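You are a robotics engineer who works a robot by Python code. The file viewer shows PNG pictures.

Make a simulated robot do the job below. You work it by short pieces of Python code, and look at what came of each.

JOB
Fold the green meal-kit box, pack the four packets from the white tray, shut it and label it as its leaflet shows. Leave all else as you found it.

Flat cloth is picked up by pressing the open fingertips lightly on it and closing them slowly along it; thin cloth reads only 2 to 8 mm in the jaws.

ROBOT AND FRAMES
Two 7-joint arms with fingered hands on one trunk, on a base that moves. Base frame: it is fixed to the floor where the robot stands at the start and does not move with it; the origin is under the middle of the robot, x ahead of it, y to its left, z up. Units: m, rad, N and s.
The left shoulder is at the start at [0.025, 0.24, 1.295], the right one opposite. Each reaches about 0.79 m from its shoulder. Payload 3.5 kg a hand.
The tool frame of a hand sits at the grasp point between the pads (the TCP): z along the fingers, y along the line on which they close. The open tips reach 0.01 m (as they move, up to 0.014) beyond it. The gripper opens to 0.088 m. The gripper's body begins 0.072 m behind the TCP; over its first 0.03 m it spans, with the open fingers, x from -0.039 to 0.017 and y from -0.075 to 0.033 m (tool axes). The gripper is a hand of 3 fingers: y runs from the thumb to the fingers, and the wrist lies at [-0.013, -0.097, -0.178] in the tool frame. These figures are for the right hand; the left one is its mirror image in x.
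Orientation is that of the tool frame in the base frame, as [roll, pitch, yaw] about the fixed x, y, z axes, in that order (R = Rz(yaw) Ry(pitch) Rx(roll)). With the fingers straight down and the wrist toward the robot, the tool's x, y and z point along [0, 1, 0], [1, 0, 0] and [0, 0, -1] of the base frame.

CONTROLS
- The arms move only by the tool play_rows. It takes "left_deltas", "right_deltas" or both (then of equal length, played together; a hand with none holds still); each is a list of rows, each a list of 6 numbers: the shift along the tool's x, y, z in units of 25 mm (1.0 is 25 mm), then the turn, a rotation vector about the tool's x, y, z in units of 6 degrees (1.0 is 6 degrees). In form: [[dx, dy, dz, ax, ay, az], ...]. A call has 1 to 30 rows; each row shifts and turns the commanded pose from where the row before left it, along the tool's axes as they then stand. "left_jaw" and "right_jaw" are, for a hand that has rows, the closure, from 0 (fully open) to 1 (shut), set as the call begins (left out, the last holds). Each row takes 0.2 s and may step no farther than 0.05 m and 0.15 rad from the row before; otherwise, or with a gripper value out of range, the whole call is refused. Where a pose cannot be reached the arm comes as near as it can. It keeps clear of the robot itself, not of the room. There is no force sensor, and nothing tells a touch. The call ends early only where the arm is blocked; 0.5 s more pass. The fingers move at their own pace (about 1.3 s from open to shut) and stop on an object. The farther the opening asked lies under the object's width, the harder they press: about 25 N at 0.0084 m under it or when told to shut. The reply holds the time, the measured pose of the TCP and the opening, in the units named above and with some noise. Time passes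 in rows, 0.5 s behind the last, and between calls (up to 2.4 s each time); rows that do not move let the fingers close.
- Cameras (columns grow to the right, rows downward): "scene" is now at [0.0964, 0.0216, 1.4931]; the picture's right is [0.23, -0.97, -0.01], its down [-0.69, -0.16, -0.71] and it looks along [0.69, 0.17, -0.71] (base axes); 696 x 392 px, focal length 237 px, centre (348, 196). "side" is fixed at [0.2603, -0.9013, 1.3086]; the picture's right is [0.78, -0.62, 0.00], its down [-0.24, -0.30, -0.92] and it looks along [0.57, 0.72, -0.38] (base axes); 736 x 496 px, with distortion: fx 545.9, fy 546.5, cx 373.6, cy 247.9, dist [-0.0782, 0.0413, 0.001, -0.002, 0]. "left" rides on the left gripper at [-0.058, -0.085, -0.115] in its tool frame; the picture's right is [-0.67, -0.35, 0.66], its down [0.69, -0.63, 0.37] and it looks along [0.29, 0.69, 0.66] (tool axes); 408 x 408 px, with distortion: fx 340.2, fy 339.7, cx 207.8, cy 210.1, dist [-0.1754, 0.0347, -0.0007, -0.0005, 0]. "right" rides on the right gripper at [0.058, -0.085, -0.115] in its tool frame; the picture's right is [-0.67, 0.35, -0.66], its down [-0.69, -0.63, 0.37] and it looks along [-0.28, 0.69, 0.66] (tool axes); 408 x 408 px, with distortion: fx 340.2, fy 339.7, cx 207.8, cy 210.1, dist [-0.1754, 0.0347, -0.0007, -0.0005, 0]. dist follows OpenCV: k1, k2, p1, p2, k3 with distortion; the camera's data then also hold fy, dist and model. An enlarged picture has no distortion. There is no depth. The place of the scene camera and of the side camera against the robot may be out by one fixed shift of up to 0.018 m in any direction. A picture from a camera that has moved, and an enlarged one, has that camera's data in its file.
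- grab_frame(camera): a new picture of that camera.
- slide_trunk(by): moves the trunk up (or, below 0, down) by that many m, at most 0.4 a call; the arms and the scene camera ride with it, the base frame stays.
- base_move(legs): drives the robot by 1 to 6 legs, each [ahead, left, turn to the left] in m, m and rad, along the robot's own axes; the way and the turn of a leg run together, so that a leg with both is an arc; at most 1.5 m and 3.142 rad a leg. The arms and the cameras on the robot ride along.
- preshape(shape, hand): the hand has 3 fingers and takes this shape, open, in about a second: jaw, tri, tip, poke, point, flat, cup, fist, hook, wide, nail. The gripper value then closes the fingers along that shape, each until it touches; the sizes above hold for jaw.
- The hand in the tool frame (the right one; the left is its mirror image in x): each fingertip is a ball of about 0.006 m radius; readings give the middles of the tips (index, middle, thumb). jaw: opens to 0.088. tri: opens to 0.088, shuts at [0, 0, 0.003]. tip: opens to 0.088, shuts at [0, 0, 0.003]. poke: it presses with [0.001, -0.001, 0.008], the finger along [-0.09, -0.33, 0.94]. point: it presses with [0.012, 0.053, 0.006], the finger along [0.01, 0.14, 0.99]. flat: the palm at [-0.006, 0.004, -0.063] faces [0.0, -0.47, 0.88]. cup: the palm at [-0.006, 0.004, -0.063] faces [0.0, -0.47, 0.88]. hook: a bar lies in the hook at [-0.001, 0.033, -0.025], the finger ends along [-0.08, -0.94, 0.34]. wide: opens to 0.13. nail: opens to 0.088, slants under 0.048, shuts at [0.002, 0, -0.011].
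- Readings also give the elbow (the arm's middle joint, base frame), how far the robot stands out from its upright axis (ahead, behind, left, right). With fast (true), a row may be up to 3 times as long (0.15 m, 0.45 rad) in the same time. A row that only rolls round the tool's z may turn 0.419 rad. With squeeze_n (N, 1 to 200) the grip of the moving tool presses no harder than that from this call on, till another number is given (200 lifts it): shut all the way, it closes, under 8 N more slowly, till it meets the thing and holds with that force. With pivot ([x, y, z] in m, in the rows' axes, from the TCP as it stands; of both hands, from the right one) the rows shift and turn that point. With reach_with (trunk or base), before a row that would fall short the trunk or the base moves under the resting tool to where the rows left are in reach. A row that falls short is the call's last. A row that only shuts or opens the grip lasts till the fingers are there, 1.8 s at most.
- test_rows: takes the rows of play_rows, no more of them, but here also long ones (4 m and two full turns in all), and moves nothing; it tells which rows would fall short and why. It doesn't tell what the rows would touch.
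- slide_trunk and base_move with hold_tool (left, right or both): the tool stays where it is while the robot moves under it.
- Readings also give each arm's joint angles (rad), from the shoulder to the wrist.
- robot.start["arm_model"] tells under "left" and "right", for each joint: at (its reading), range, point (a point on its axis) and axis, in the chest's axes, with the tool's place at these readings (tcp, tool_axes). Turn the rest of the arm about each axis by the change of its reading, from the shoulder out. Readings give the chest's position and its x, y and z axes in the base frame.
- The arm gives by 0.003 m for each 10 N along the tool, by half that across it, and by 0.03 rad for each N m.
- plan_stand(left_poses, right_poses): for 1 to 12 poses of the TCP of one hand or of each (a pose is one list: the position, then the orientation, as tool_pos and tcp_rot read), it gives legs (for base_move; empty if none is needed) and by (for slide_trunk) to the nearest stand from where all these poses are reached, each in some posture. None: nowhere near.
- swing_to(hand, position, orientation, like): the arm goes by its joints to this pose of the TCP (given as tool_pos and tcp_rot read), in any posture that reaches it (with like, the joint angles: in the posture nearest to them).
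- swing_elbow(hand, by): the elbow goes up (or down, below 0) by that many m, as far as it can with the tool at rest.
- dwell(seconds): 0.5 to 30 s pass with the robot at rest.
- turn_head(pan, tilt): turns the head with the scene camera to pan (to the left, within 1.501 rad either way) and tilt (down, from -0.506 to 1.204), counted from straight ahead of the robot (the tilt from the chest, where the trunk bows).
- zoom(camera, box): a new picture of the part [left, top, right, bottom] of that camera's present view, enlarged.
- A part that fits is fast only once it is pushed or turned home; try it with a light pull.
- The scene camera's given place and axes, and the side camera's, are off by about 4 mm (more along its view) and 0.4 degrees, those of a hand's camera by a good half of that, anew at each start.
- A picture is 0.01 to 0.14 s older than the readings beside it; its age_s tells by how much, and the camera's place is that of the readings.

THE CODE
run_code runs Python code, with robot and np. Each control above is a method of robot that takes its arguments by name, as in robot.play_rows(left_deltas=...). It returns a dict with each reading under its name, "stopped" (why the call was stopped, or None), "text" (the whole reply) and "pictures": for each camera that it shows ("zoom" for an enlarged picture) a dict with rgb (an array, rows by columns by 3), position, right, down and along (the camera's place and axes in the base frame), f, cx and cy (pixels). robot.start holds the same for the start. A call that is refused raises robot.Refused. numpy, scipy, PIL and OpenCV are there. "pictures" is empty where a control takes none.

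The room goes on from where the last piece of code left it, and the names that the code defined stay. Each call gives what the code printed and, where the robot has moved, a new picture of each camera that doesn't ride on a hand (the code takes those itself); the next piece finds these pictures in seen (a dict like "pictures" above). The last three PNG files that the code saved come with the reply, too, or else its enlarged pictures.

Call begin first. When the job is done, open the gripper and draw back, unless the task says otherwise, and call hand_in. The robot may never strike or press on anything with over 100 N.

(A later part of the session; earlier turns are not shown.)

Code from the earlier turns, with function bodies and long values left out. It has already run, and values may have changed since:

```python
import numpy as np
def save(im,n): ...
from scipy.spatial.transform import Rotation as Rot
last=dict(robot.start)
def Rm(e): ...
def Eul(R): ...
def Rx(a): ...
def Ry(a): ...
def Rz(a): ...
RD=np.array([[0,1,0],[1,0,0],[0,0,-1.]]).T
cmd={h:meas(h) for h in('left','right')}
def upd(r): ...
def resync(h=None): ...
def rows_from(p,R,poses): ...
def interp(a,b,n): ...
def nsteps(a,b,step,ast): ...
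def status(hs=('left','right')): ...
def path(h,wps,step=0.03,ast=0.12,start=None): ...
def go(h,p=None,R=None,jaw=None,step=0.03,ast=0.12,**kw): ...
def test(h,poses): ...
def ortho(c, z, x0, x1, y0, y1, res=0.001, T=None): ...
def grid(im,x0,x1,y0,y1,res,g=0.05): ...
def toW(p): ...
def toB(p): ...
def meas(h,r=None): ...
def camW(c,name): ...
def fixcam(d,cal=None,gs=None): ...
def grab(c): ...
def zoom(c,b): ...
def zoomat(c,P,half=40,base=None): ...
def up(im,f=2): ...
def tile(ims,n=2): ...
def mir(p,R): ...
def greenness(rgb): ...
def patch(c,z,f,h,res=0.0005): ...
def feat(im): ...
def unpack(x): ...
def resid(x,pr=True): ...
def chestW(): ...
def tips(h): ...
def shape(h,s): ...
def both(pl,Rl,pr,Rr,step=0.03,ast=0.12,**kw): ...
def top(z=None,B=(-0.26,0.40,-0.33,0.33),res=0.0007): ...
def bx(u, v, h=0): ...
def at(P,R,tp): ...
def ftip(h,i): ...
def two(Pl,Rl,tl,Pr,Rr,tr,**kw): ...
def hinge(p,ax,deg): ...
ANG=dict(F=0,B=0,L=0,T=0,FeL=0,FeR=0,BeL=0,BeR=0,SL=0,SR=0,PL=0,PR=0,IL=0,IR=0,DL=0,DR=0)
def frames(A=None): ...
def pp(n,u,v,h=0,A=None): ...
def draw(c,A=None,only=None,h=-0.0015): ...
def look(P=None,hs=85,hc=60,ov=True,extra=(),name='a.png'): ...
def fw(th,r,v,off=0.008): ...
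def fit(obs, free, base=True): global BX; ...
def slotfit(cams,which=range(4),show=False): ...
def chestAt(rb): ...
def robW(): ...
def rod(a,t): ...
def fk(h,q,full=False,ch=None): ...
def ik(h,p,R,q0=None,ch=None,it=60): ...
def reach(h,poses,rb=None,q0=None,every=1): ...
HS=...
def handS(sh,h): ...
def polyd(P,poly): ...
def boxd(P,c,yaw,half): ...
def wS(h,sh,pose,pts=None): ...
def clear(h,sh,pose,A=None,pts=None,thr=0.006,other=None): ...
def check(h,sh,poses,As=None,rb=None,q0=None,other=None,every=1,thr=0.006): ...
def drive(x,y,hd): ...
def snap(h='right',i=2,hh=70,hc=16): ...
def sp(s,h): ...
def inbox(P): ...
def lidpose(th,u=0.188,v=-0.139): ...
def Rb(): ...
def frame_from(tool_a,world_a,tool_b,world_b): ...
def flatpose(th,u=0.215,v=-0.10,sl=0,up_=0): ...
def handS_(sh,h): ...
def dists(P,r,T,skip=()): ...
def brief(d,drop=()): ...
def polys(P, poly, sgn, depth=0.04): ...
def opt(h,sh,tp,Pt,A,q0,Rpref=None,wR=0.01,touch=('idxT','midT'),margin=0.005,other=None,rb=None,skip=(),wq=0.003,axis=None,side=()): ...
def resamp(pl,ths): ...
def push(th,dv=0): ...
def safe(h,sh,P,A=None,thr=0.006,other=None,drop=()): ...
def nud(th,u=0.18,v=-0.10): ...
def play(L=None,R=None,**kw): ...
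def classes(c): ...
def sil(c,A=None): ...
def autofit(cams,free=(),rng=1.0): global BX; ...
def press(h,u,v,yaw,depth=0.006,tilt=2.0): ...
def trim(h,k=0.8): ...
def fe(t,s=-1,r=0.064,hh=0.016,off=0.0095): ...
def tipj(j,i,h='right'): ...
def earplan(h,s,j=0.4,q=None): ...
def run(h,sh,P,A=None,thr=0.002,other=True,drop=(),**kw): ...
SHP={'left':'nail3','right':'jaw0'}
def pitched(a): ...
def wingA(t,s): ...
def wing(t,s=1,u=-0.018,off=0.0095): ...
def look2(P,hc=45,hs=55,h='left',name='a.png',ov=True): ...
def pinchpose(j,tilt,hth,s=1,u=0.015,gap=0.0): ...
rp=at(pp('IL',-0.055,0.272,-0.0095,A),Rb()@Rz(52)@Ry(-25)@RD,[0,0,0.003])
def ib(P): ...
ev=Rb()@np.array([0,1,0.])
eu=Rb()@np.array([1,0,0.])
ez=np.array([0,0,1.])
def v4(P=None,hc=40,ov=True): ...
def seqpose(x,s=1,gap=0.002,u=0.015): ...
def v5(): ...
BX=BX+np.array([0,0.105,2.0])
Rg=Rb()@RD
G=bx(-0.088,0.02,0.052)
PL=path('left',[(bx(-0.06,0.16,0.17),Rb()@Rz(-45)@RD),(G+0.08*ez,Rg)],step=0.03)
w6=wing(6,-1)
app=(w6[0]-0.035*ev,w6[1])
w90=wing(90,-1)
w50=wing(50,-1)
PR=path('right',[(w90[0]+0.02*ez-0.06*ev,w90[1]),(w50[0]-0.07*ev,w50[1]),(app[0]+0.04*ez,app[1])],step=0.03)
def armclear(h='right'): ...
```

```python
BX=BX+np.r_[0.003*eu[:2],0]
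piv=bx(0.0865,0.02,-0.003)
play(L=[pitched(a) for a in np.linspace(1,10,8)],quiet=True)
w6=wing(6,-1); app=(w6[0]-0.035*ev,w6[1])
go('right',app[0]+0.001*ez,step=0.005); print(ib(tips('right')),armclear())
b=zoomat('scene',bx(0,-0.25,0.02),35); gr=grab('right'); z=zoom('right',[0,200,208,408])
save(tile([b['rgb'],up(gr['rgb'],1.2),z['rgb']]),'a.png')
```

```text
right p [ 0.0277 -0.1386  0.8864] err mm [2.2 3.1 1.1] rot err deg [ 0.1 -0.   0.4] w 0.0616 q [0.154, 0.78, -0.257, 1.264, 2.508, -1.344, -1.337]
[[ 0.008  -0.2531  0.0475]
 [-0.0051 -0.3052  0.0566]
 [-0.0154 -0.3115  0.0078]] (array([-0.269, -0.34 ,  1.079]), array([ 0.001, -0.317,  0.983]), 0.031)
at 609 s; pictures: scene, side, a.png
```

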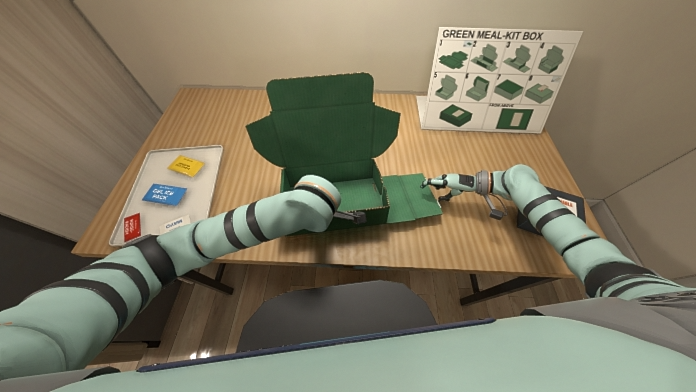

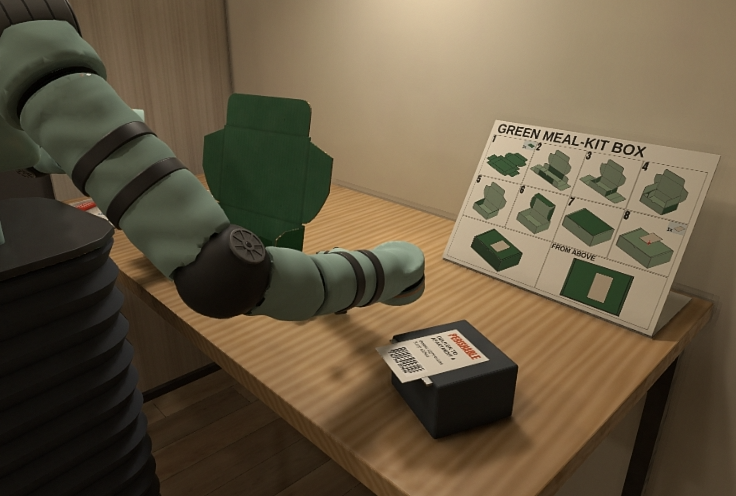

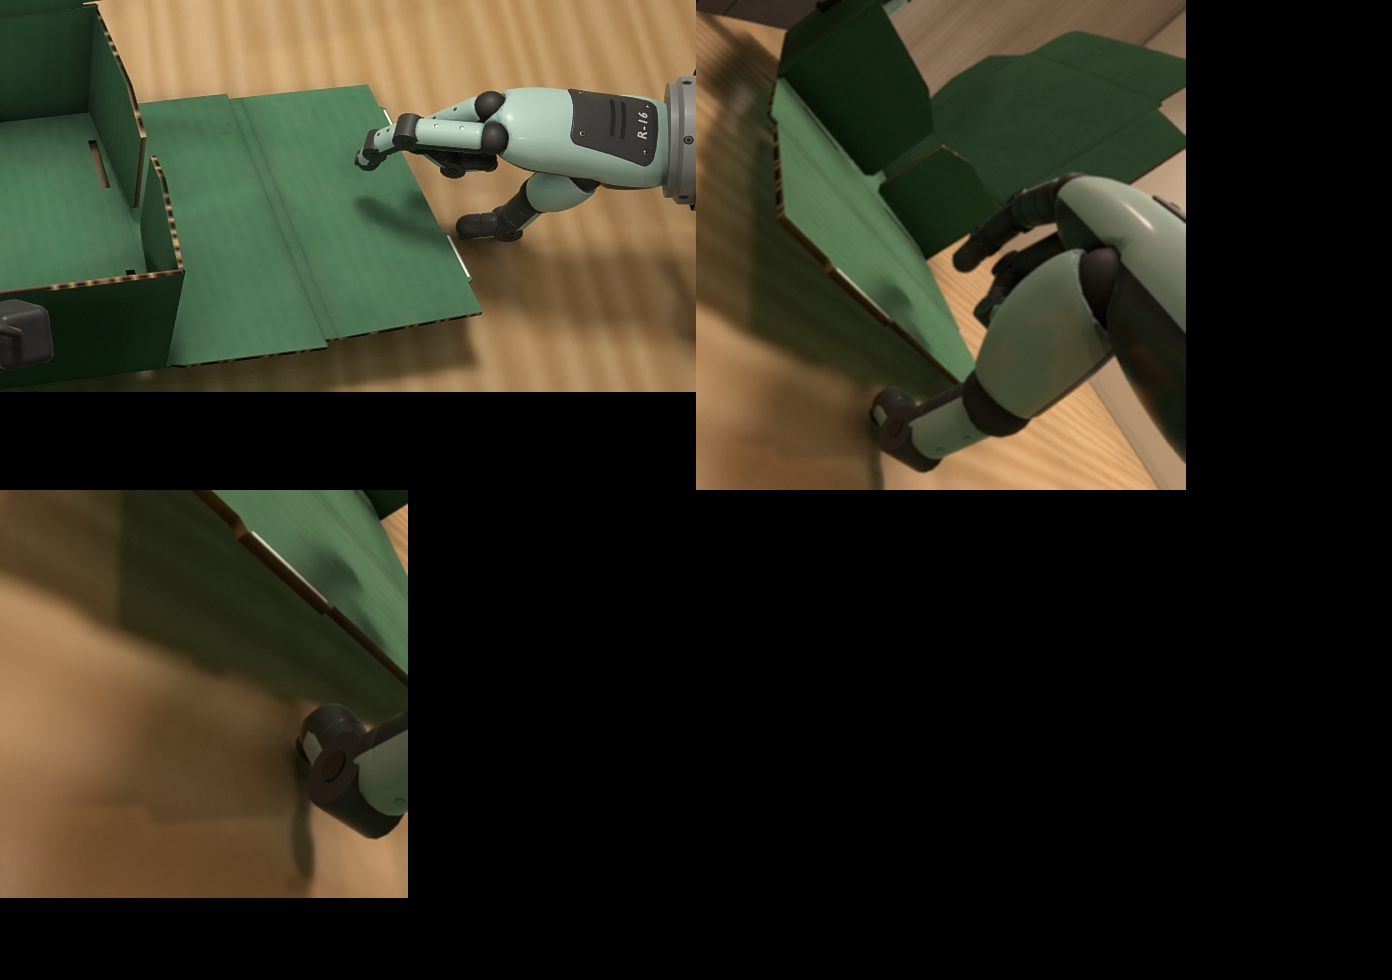

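```python
go('right',w6[0]+0.0005*ez-0.002*ev-0.002*eu,step=0.007); print(ib(tips('right')))
play(L=[pitched(a) for a in np.linspace(9,0,8)],quiet=False)
b=zoomat('scene',bx(0,-0.15,0.02),50); gr=grab('right')
save(tile([b['rgb'],draw(b,wingA(6,-1)),up(gr['rgb'],1.2),up(draw(gr,wingA(6,-1)),1.2)]),'a.png')
for u,v,yaw in [(0,0.045,-70),(0,0.055,-80),(-0.005,0.055,-60),(0,0.06,-45),(0,0.03,-80)]:
    R=Rb()@Rz(yaw)@Ry(-2)@RD; ps=(bx(u,v,0.0035),R); q,e,pts=ik('left',*ps)
    print(u,v,yaw,np.round(q,1),round(e,3),brief(clear('left','jaw0',ps,None,pts,0.006),('-0','table')))
    for t in (90,120,150,170,186):
        print('   ',t,brief(clear('right','nail3',wing(t,-1),wingA(t,-1),None,0.01,('left','jaw0',ps,pts)),('-IR',)))
```

```text
right p [ 0.0191 -0.1086  0.8859] err mm [1.3 0.9 1.1] rot err deg [0.  0.1 0.4] w 0.0616 q [0.133, 0.749, -0.278, 1.356, 2.424, -1.251, -1.312]
[[ 0.0046 -0.2221  0.047 ]
 [-0.0084 -0.2741  0.0561]
 [-0.0189 -0.2805  0.0073]]
left p [-0.1079  0.1433  0.913 ] err mm [ 1.8  0.8 -0.5] rot err deg [0.3 0.3 0.1] w 0.0 q [0.623, 0.37, -1.272, 2.04, 0.782, -2.164, 2.225]
0 0.045 -70 [ 1.2  0.7 -1.7  1.6  1.1 -0.4  0.4] 0.0 
    90 
    120 
    150 
    170 
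    186 idxT-other:10
0 0.055 -80 [ 1.3  0.6 -1.9  1.5  1.9 -0.2 -0.5] 0.0 
    90 
    120 
    150 
    170 
    186 
-0.005 0.055 -60 [ 1.   0.7 -1.6  1.7  0.8 -0.5  0.7] 0.0 
    90 
    120 
    150 
    170 
    186 
0 0.06 -45 [ 0.9  0.7 -1.5  1.8  0.7 -0.8  1.1] 0.0 
    90 
    120 
    150 
    170 
    186 
0 0.03 -80 [ 1.3  0.6 -1.9  1.5  1.8 -0.2 -0.3] 0.0 
    90 
    120 
    150 
    170 
    186 idxT-other:2
at 613 s; pictures: scene, side, a.png
```

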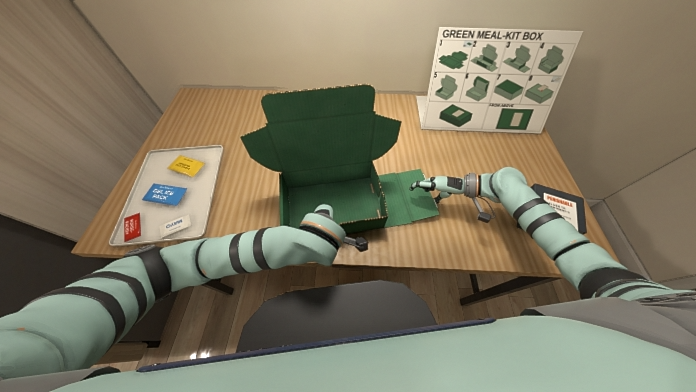

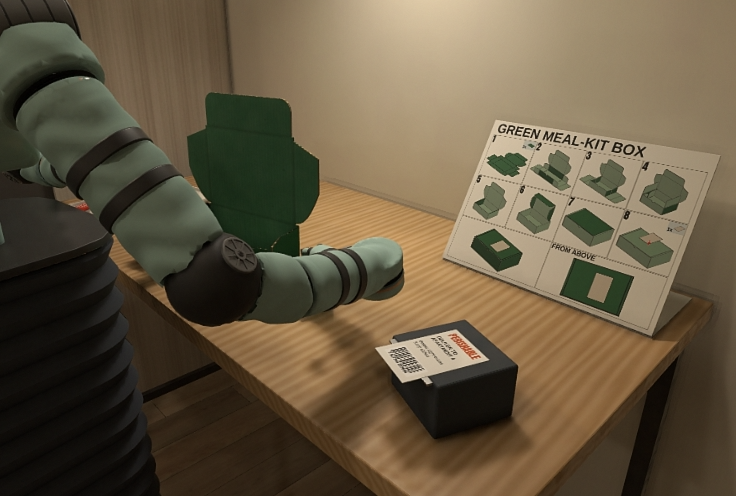

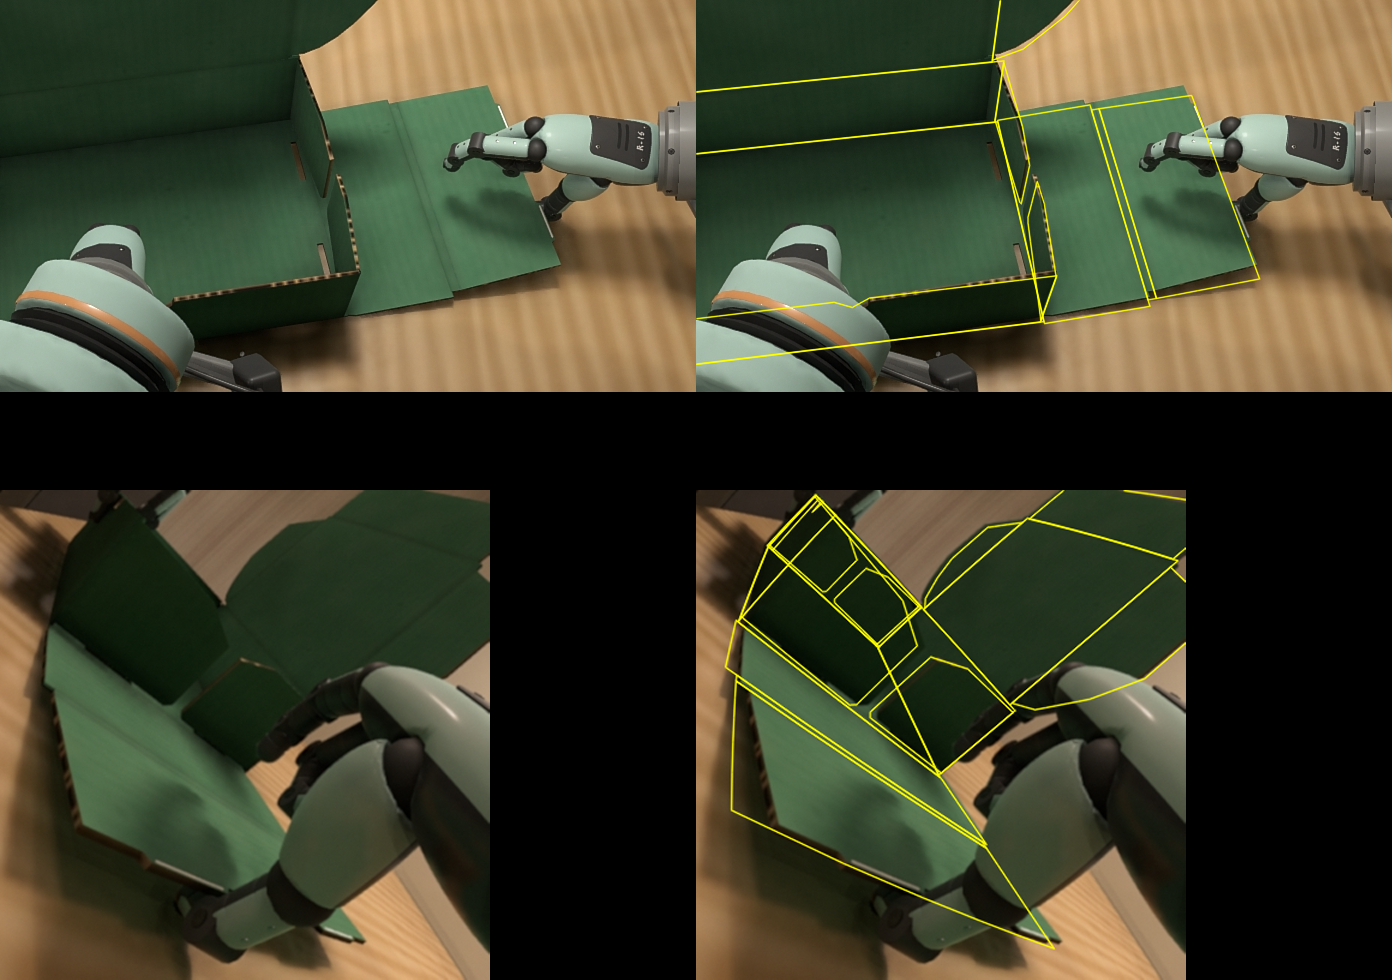

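```python
go('left',jaw=0.5,quiet=True); upd(robot.dwell(seconds=0.5))
go('left',cmd['left'][0]+0.06*ez,step=0.015,quiet=True)
press('left',0.0,0.048,-55); SHP['left']='jaw0'
status()
ANG.update(SR=7)
b=zoomat('scene',bx(0,-0.08,0.04),65); gr=grab('right')
autofit([b,gr],free=('SR',),rng=0.5)
save(tile([b['rgb'],draw(b),up(gr['rgb'],1.2),up(draw(gr),1.2)]),'a.png')
```

```text
left p [-0.0235  0.187   0.8711] err mm [1.1 1.5 6.1] rot err deg [-0.1 -0.2 -0. ] w 0.0867 q [0.827, 0.674, -1.328, 1.705, 0.873, -0.764, 0.649]
[[-0.0045  0.0468  0.0027]
 [ 0.0093  0.0499  0.0034]
 [ 0.     -0.0507  0.0011]] [0.8702 0.8696 0.868 ]
left p [-0.0235  0.187   0.8711] err mm [1.1 1.5 6.1] rot err deg [-0.1 -0.2 -0. ] w 0.0867 q [0.827, 0.674, -1.328, 1.705, 0.873, -0.764, 0.649]
right p [ 0.0178 -0.1081  0.8865] err mm [-0.   1.5  1.7] rot err deg [ 0.1 -0.  -0.2] w 0.0616 q [0.127, 0.747, -0.276, 1.361, 2.421, -1.241, -1.312]
BX [-0.0159  0.1411 11.0415] {'SR': 7.1} 2471
at 621 s; pictures: scene, side, a.png
```

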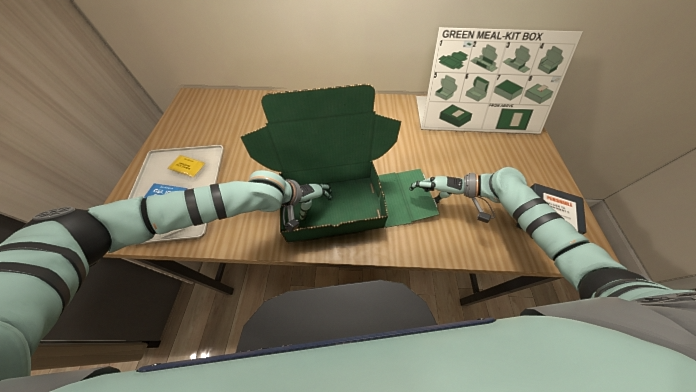

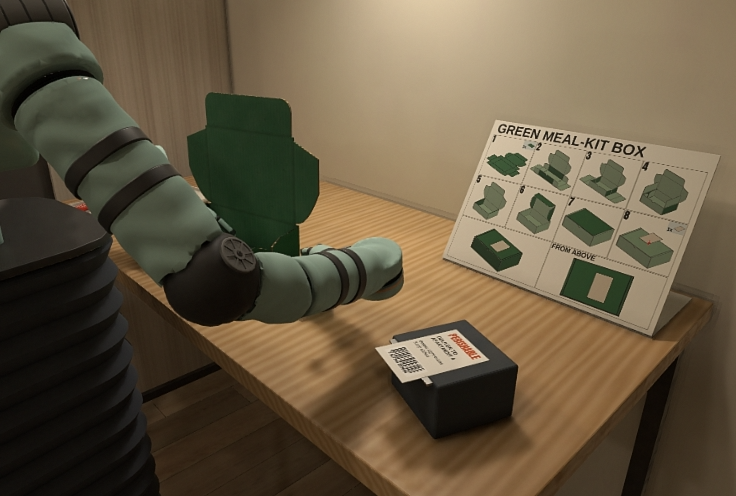

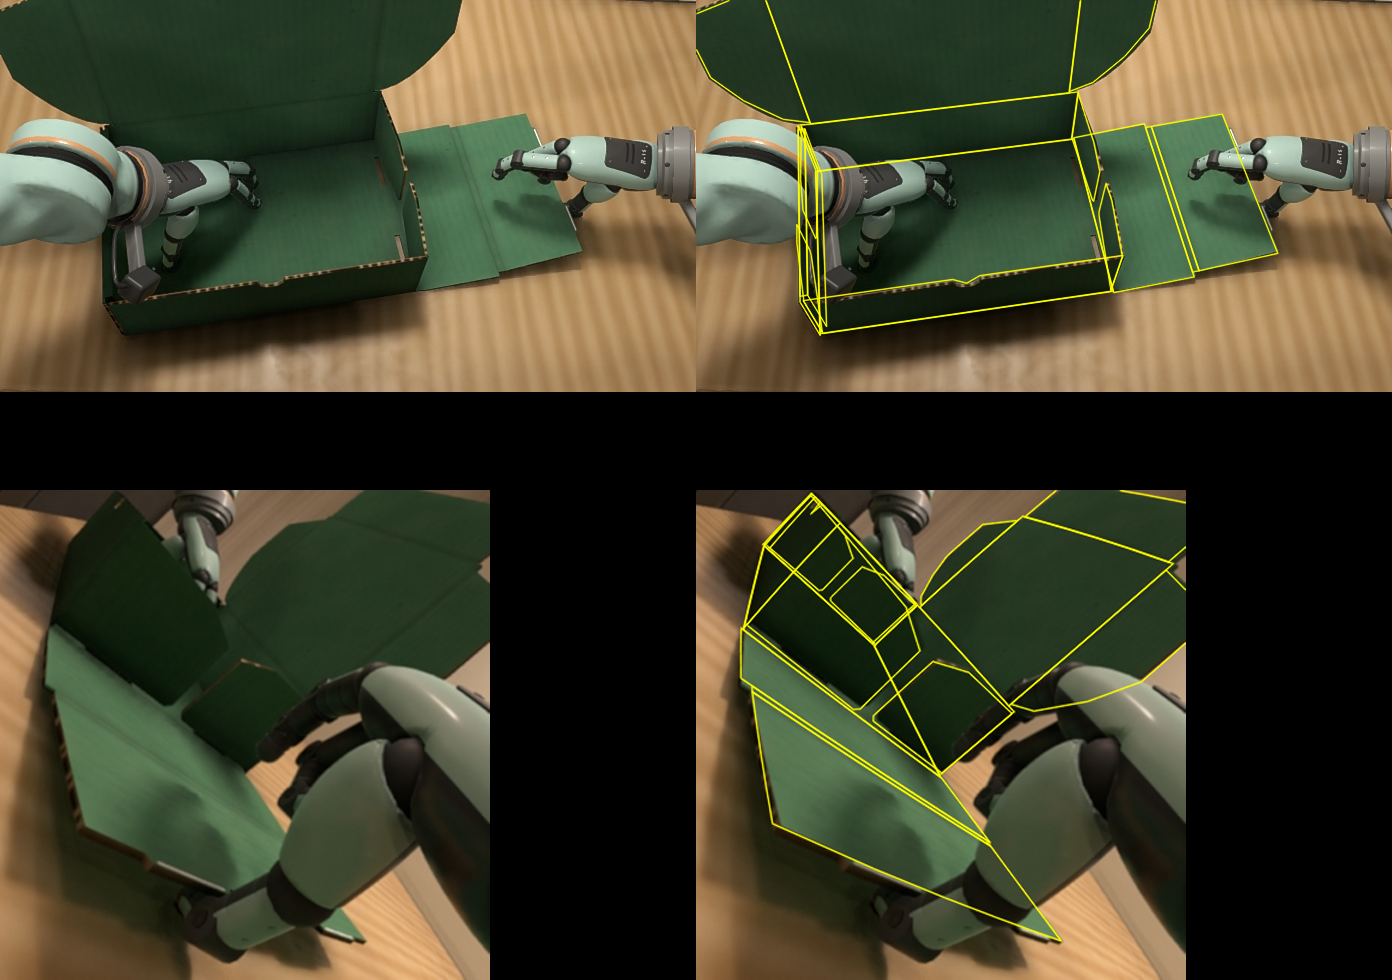

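```python
eu=Rb()@np.array([1,0,0.]); ev=Rb()@np.array([0,1,0.])
print(ib(tips('right')))
P=path('right',[wing(8,-1,u=-0.022)],step=0.004)+[wing(t,-1,u=-0.022) for t in np.arange(11,51,3.25)]
play(R=P)
ANG.update(wingA(50,-1)); print(ib(tips('right')),armclear())
_=look2(bx(0,-0.17,0.07),hc=50,hs=60,h='right')
```

```text
[[-0.0031 -0.2243  0.0476]
 [-0.0179 -0.2759  0.0567]
 [-0.0279 -0.2811  0.0083]]
right p [ 0.0096 -0.0553  0.9792] err mm [ 0.5  0.3 -2.1] rot err deg [ 0.1  0.  -0.3] w 0.0614 q [0.201, 0.848, -0.321, 1.635, 2.426, -1.204, -1.089]
[[-0.0049 -0.1706  0.1415]
 [-0.0129 -0.224   0.1484]
 [-0.0217 -0.2284  0.0996]] (array([-0.258, -0.349,  1.098]), array([ 0.006, -0.237,  1.07 ]), 0.107)
at 626 s; pictures: scene, side, a.png
```

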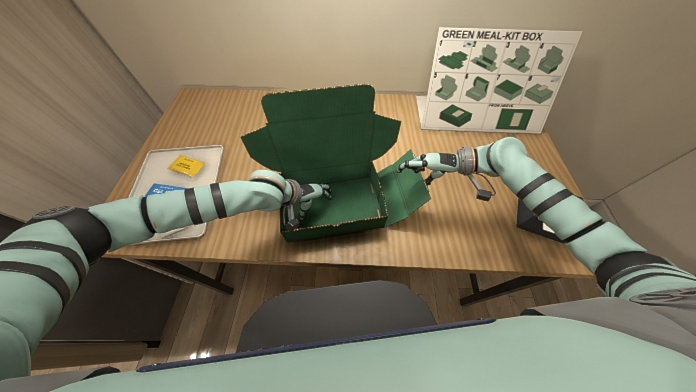

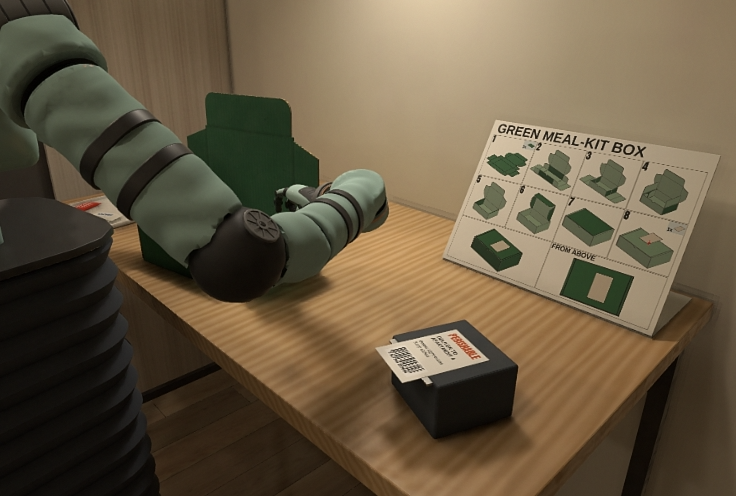

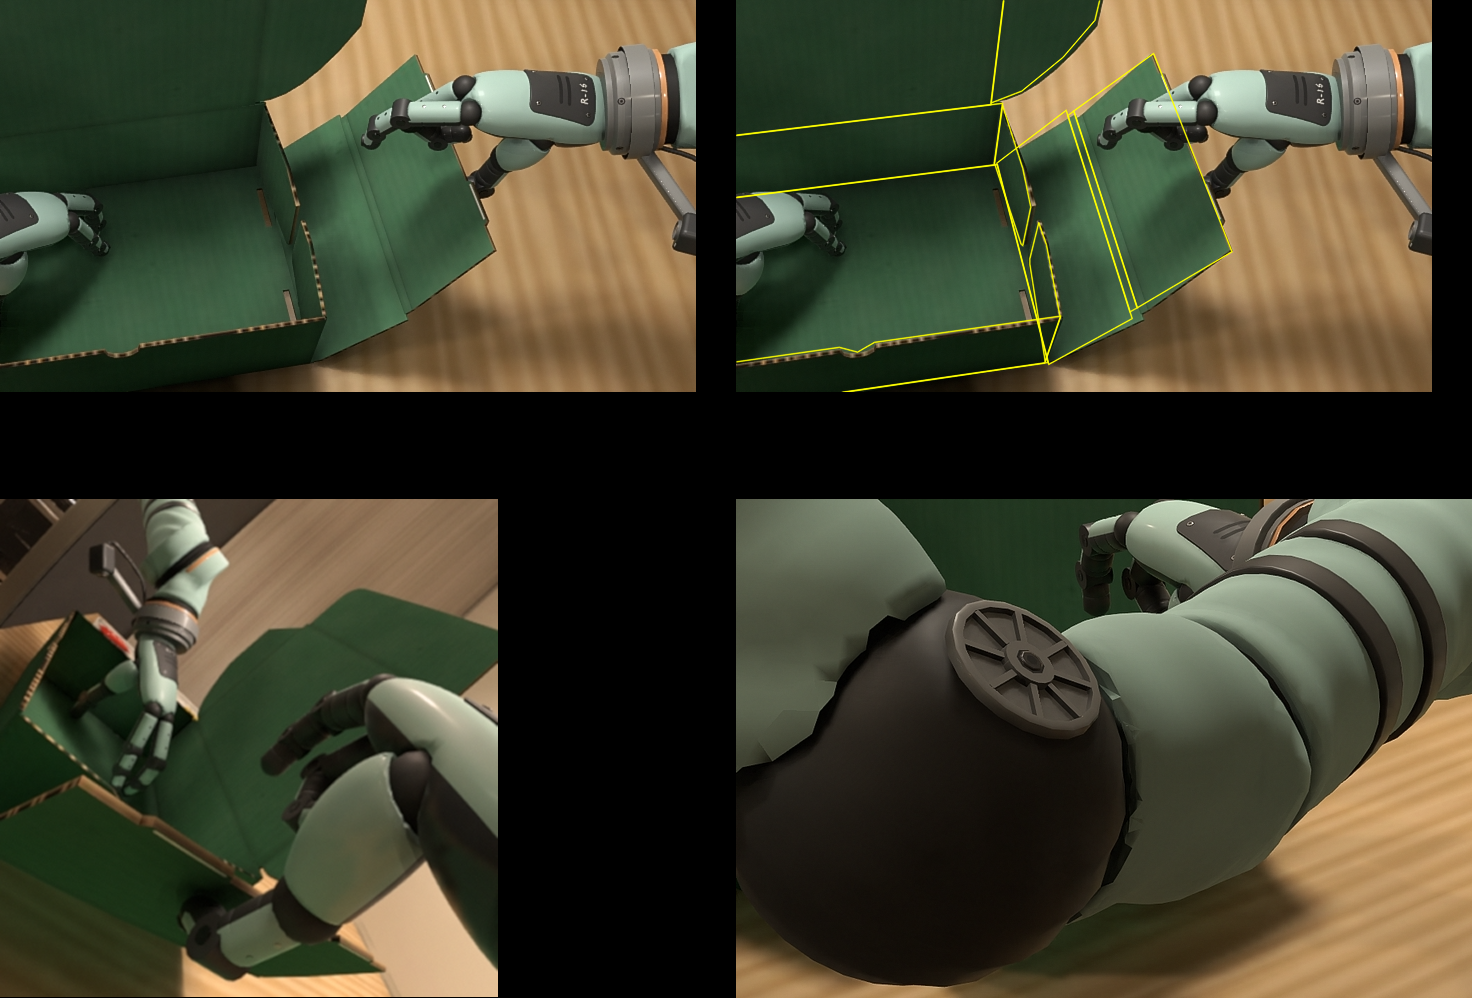

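```python
play(R=[wing(t,-1,u=-0.022) for t in np.arange(53,101,3.13)])
ANG.update(wingA(100,-1)); print(ib(tips('right')),armclear())
_=look2(bx(0,-0.12,0.08),hc=50,hs=60,h='right')
```

```text
right p [-0.0135  0.0452  1.0165] err mm [-0.9  1.6  0.7] rot err deg [ 0.3 -0.1  0. ] w 0.0616 q [0.384, 0.813, -0.518, 1.845, 2.114, -1.028, -0.777]
[[-0.0103 -0.0653  0.1767]
 [-0.0137 -0.1186  0.1875]
 [-0.0226 -0.1282  0.1379]] (array([-0.212, -0.324,  1.104]), array([-0.002, -0.128,  1.121]), 0.136)
at 633 s; pictures: scene, side, a.png
```

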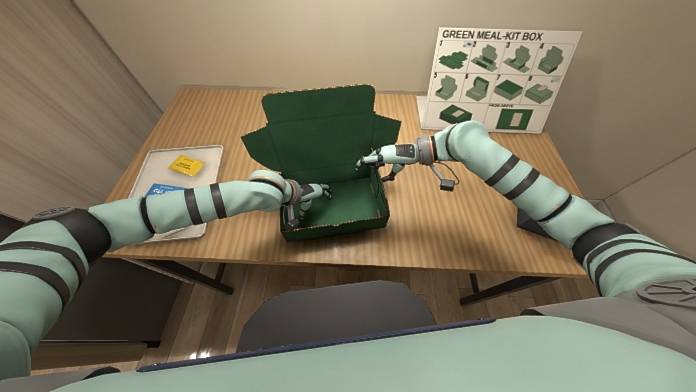

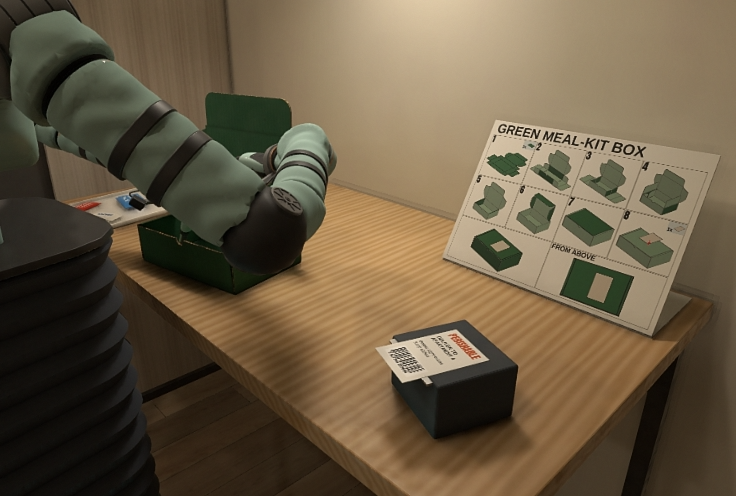

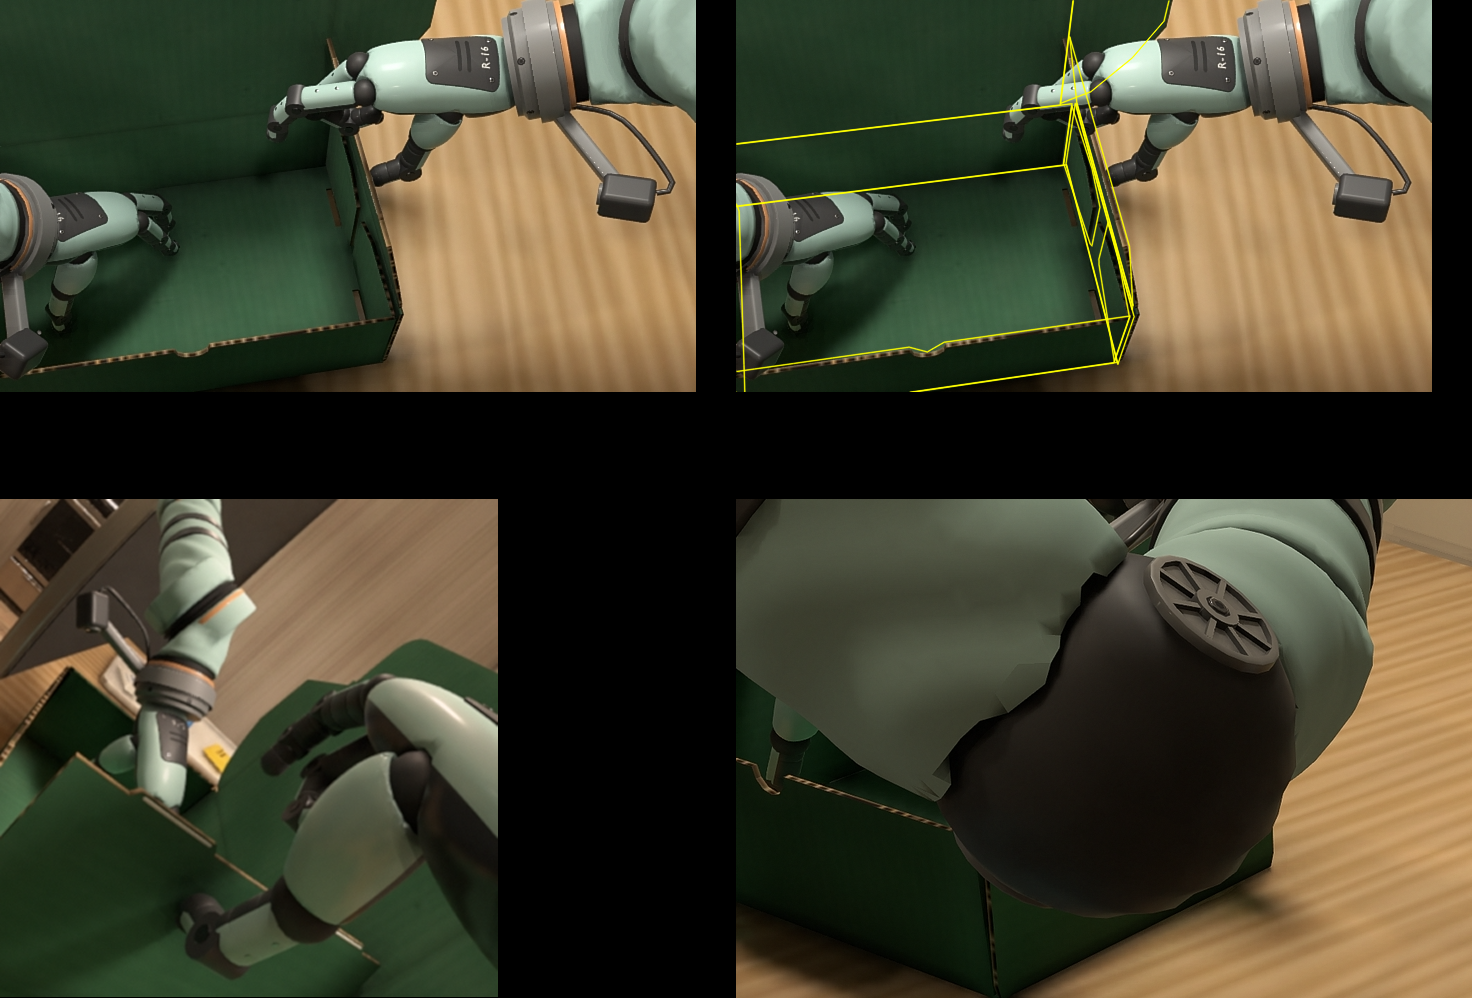

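```python
play(R=[wing(t,-1,u=-0.022+0.03*np.clip((t-100)/80,0,1)*0) for t in np.arange(105,166,5)])
ANG.update(wingA(165,-1)); print(ib(tips('right')),armclear())
_=look2(bx(0,-0.09,0.08),hc=45,hs=60,h='right')
Rrel=Rz(-10)@rp[1]; print(np.round(Rot.from_matrix(Rrel@RD.T).as_euler('xyz',degrees=True),1))
```

```text
right p [-0.0197  0.102   0.9732] err mm [-0.9  2.1  0.2] rot err deg [ 0.1 -0.1  0. ] w 0.0617 q [0.471, 0.721, -0.73, 1.866, 1.597, -0.848, -0.41]
[[-0.0009 -0.0067  0.1288]
 [-0.0104 -0.057   0.1472]
 [-0.0227 -0.0717  0.0995]] (array([-0.192, -0.293,  1.093]), array([-0.028, -0.057,  1.101]), 0.129)
[  0. -25.  52.]
at 639 s; pictures: scene, side, a.png
```

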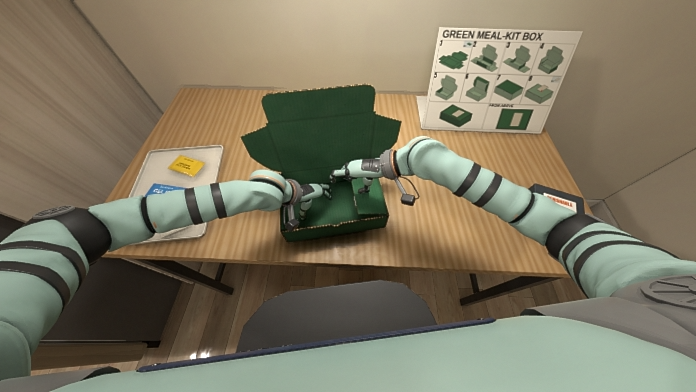

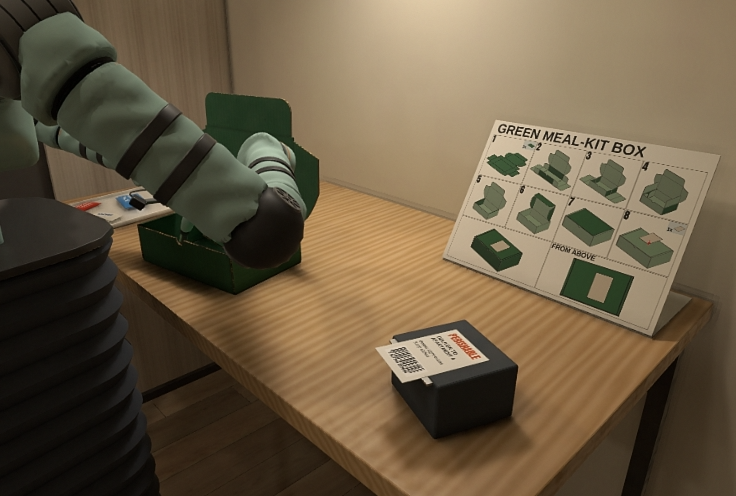

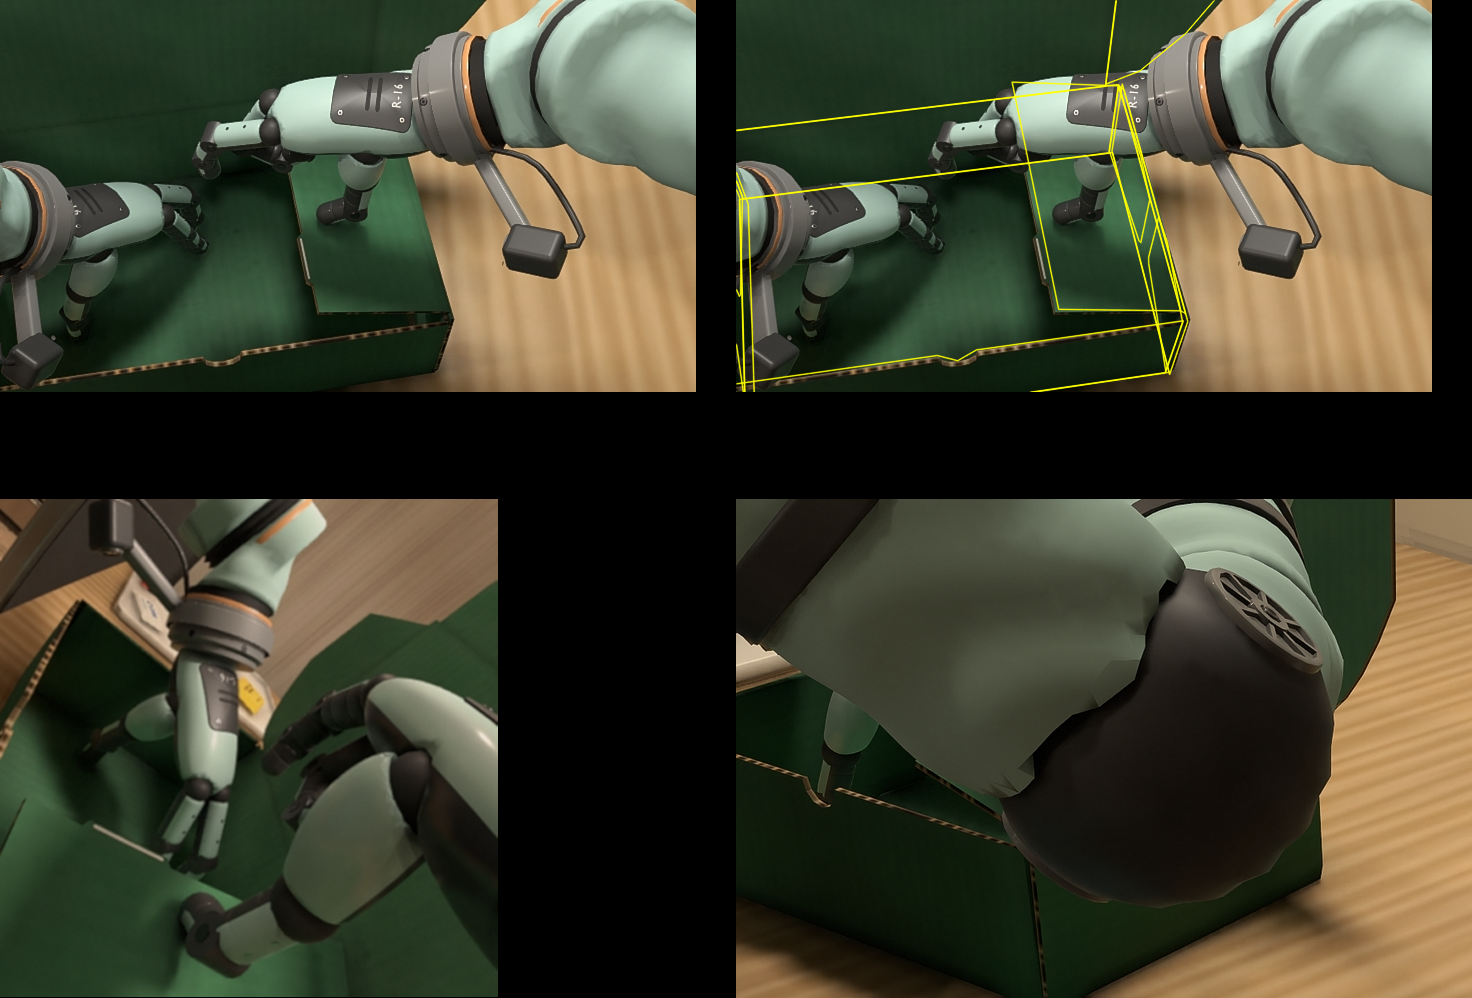

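```python
play(R=[wing(t,-1,u=-0.022+0.012*(t-165)/21) for t in np.arange(169,187,4.25)],quiet=True)
play(R=[wing(186,-1,u=u) for u in np.linspace(-0.005,0.022,6)])
ANG.update(wingA(186,-1)); print(ib(tips('right')))
_=look2(bx(0,-0.09,0.08),hc=45,hs=60,h='right')
Rl=Rb()@Rz(-52)@Ry(-25)@RD
for j in (0.8,):
    lp2=at(bx(-0.05,-0.086,0.0795),Rl,(tipj(j,0,'left')+tipj(j,1,'left'))/2)
    print(ib([lp2[0]+lp2[1]@tipj(j,i,'left') for i in range(3)]))
    q,e,pts=ik('left',*lp2); print(np.round(q,2),e,brief(clear('left',j,lp2,None,pts,0.008,('right','nail3',cmd['right']))))
```

```text
right p [0.0264 0.1157 0.9497] err mm [0.6 2.  0.5] rot err deg [0.3 0.1 0. ] w 0.0615 q [0.559, 0.63, -0.756, 1.669, 1.562, -0.843, -0.408]
[[ 0.0494 -0.002   0.1038]
 [ 0.037  -0.0508  0.1245]
 [ 0.0238 -0.0663  0.0781]]
[[-0.0556 -0.0902  0.0795]
 [-0.0444 -0.0818  0.0795]
 [-0.0686 -0.0655  0.067 ]]
[ 0.58  0.43 -1.22  1.92  0.17 -0.89  1.08] 1.2354585178633127e-05 thb2-F:6 thbT-F:6 idxT-IR:-2 midT-IR:-1 thb2-IR:1 thbT-IR:-5
at 645 s; pictures: scene, side, a.png
```

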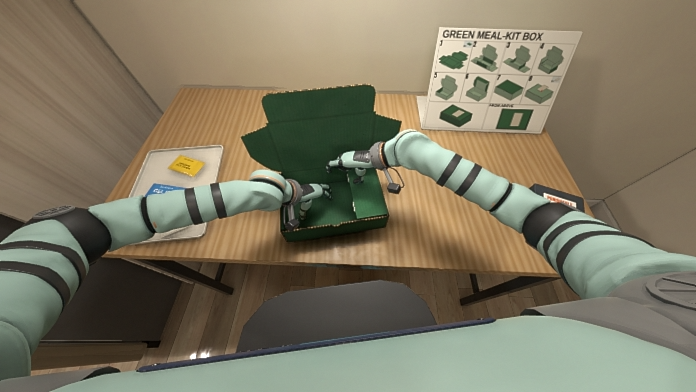

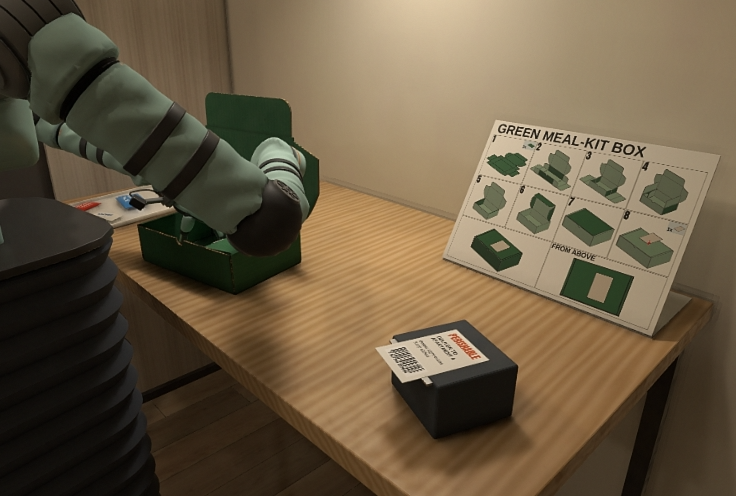

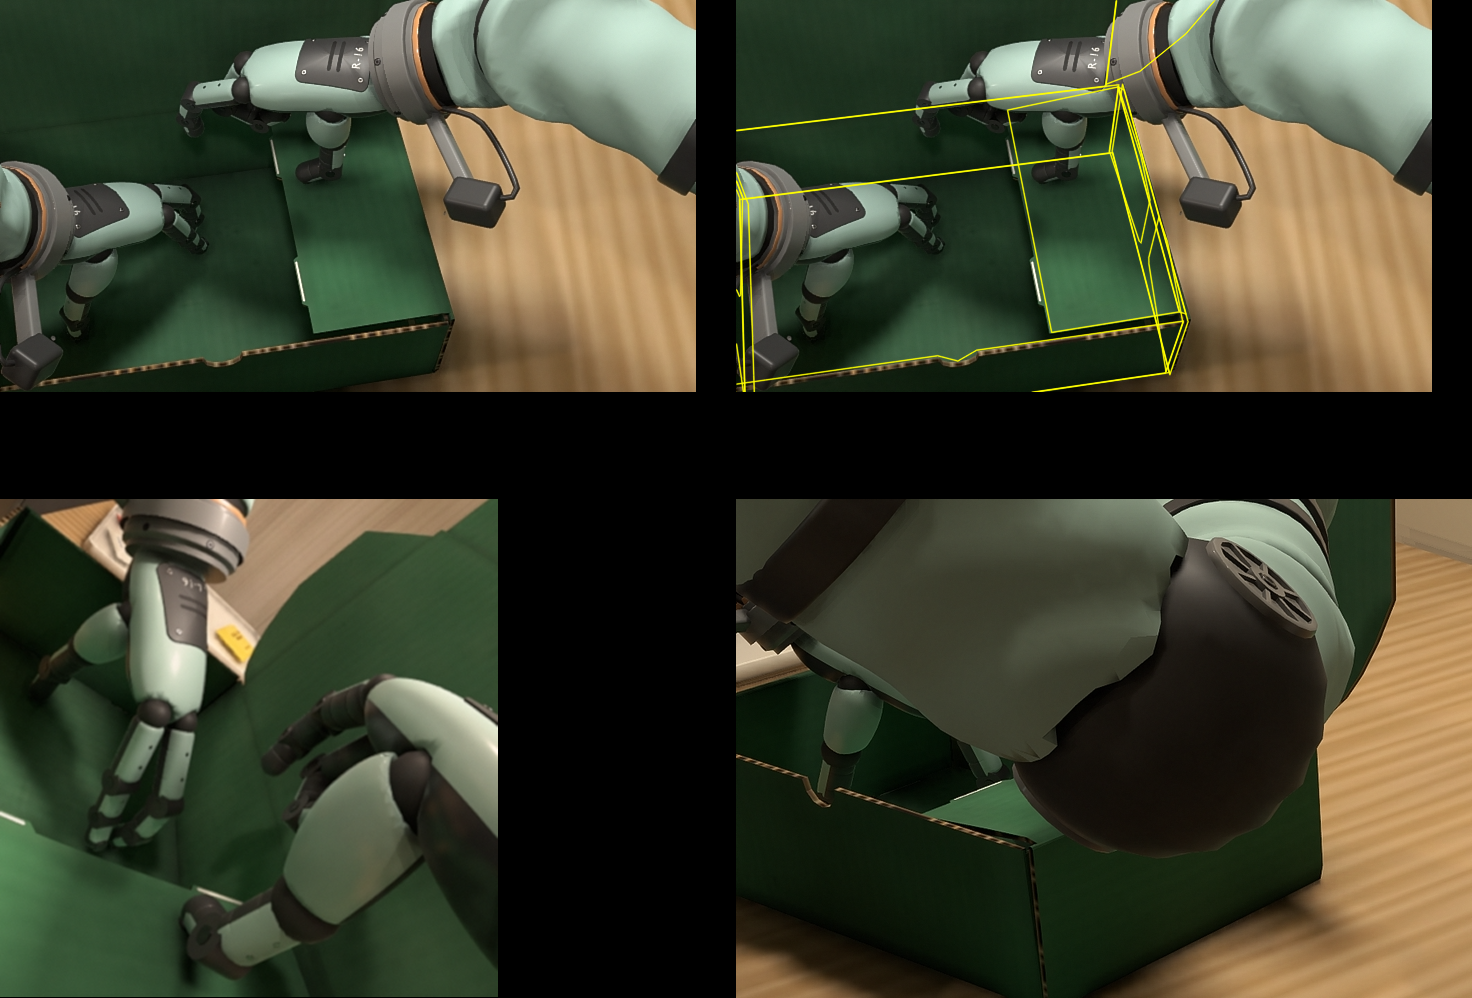

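```python
print(HS['poke'])
PK=np.array(HS['poke'][0][3]); PKl=PK*[-1,1,1]
lp2=at(bx(-0.048,-0.083,0.0785),Rl,PKl)
q,e,pts=ik('left',*lp2); print(np.round(q,2),e,brief(clear('left','poke',lp2,None,pts,0.012,('right','nail3',cmd['right']))))
P1=path('left',[(cmd['left'][0]+0.03*ez+0.003*ev,None),(bx(-0.03,0.075,0.13),None)],step=0.015)
print(safe('left','jaw0',P1[2:],None,0.004,('right','nail3',cmd['right'])))
mid=(bx(-0.065,0.0,0.13),Rl)
P2=path('left',[mid,(lp2[0]+0.03*ez,Rl)],step=0.02,start=P1[-1])
print(safe('left','poke',P2,None,0.006,('right','nail3',cmd['right'])))
```

```text
([(0.008, 0.025, -0.069), (0.005, 0.016, -0.031), (0.003, 0.006, -0.01), (0.001, 0.0, 0.003)], [(-0.012, 0.03, -0.067), (-0.01, 0.03, -0.026), (-0.008, 0.004, -0.025), (-0.007, -0.004, -0.041)], [(0.004, -0.026, -0.072), (0.004, -0.036, -0.043), (0.005, -0.015, -0.022), (0.0055, -0.002, -0.036)])
[ 0.62  0.42 -1.22  1.88  0.21 -0.88  1.08] 6.3318134355681505e-06 idx2-IR:12 idxT-IR:-2
  2 [ 0.9  0.8 -1.3  1.9  0.9 -0.9  0.7]  mid2-other:4
False
True
at 645 s; pictures: none, as the robot has not moved
```

```python
P1=path('left',[(cmd['left'][0]+0.02*ez+0.003*ev,None),(bx(-0.012,0.062,0.085),None),(bx(-0.035,0.075,0.13),None)],step=0.015)
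print(safe('left','jaw0',P1[2:],None,0.004,('right','nail3',cmd['right'])))
play(L=P1,quiet=True); shape('left','poke'); SHP['left']='poke'
P2=path('left',[mid,(lp2[0]+0.025*ez,Rl)],step=0.02)
run('left','poke',P2,quiet=True); print(ib(tips('left')))
_=look2(bx(0,-0.09,0.08),hc=45,hs=60,h='left')
```

```text
2 [ 0.9  0.8 -1.3  1.9  1.  -0.9  0.7]  mid1-other:4 mid2-other:3
False
[[-0.047  -0.0834  0.1029]
 [-0.0522 -0.0604  0.14  ]
 [-0.0608 -0.0707  0.1376]]
at 655 s; pictures: scene, side, a.png
```

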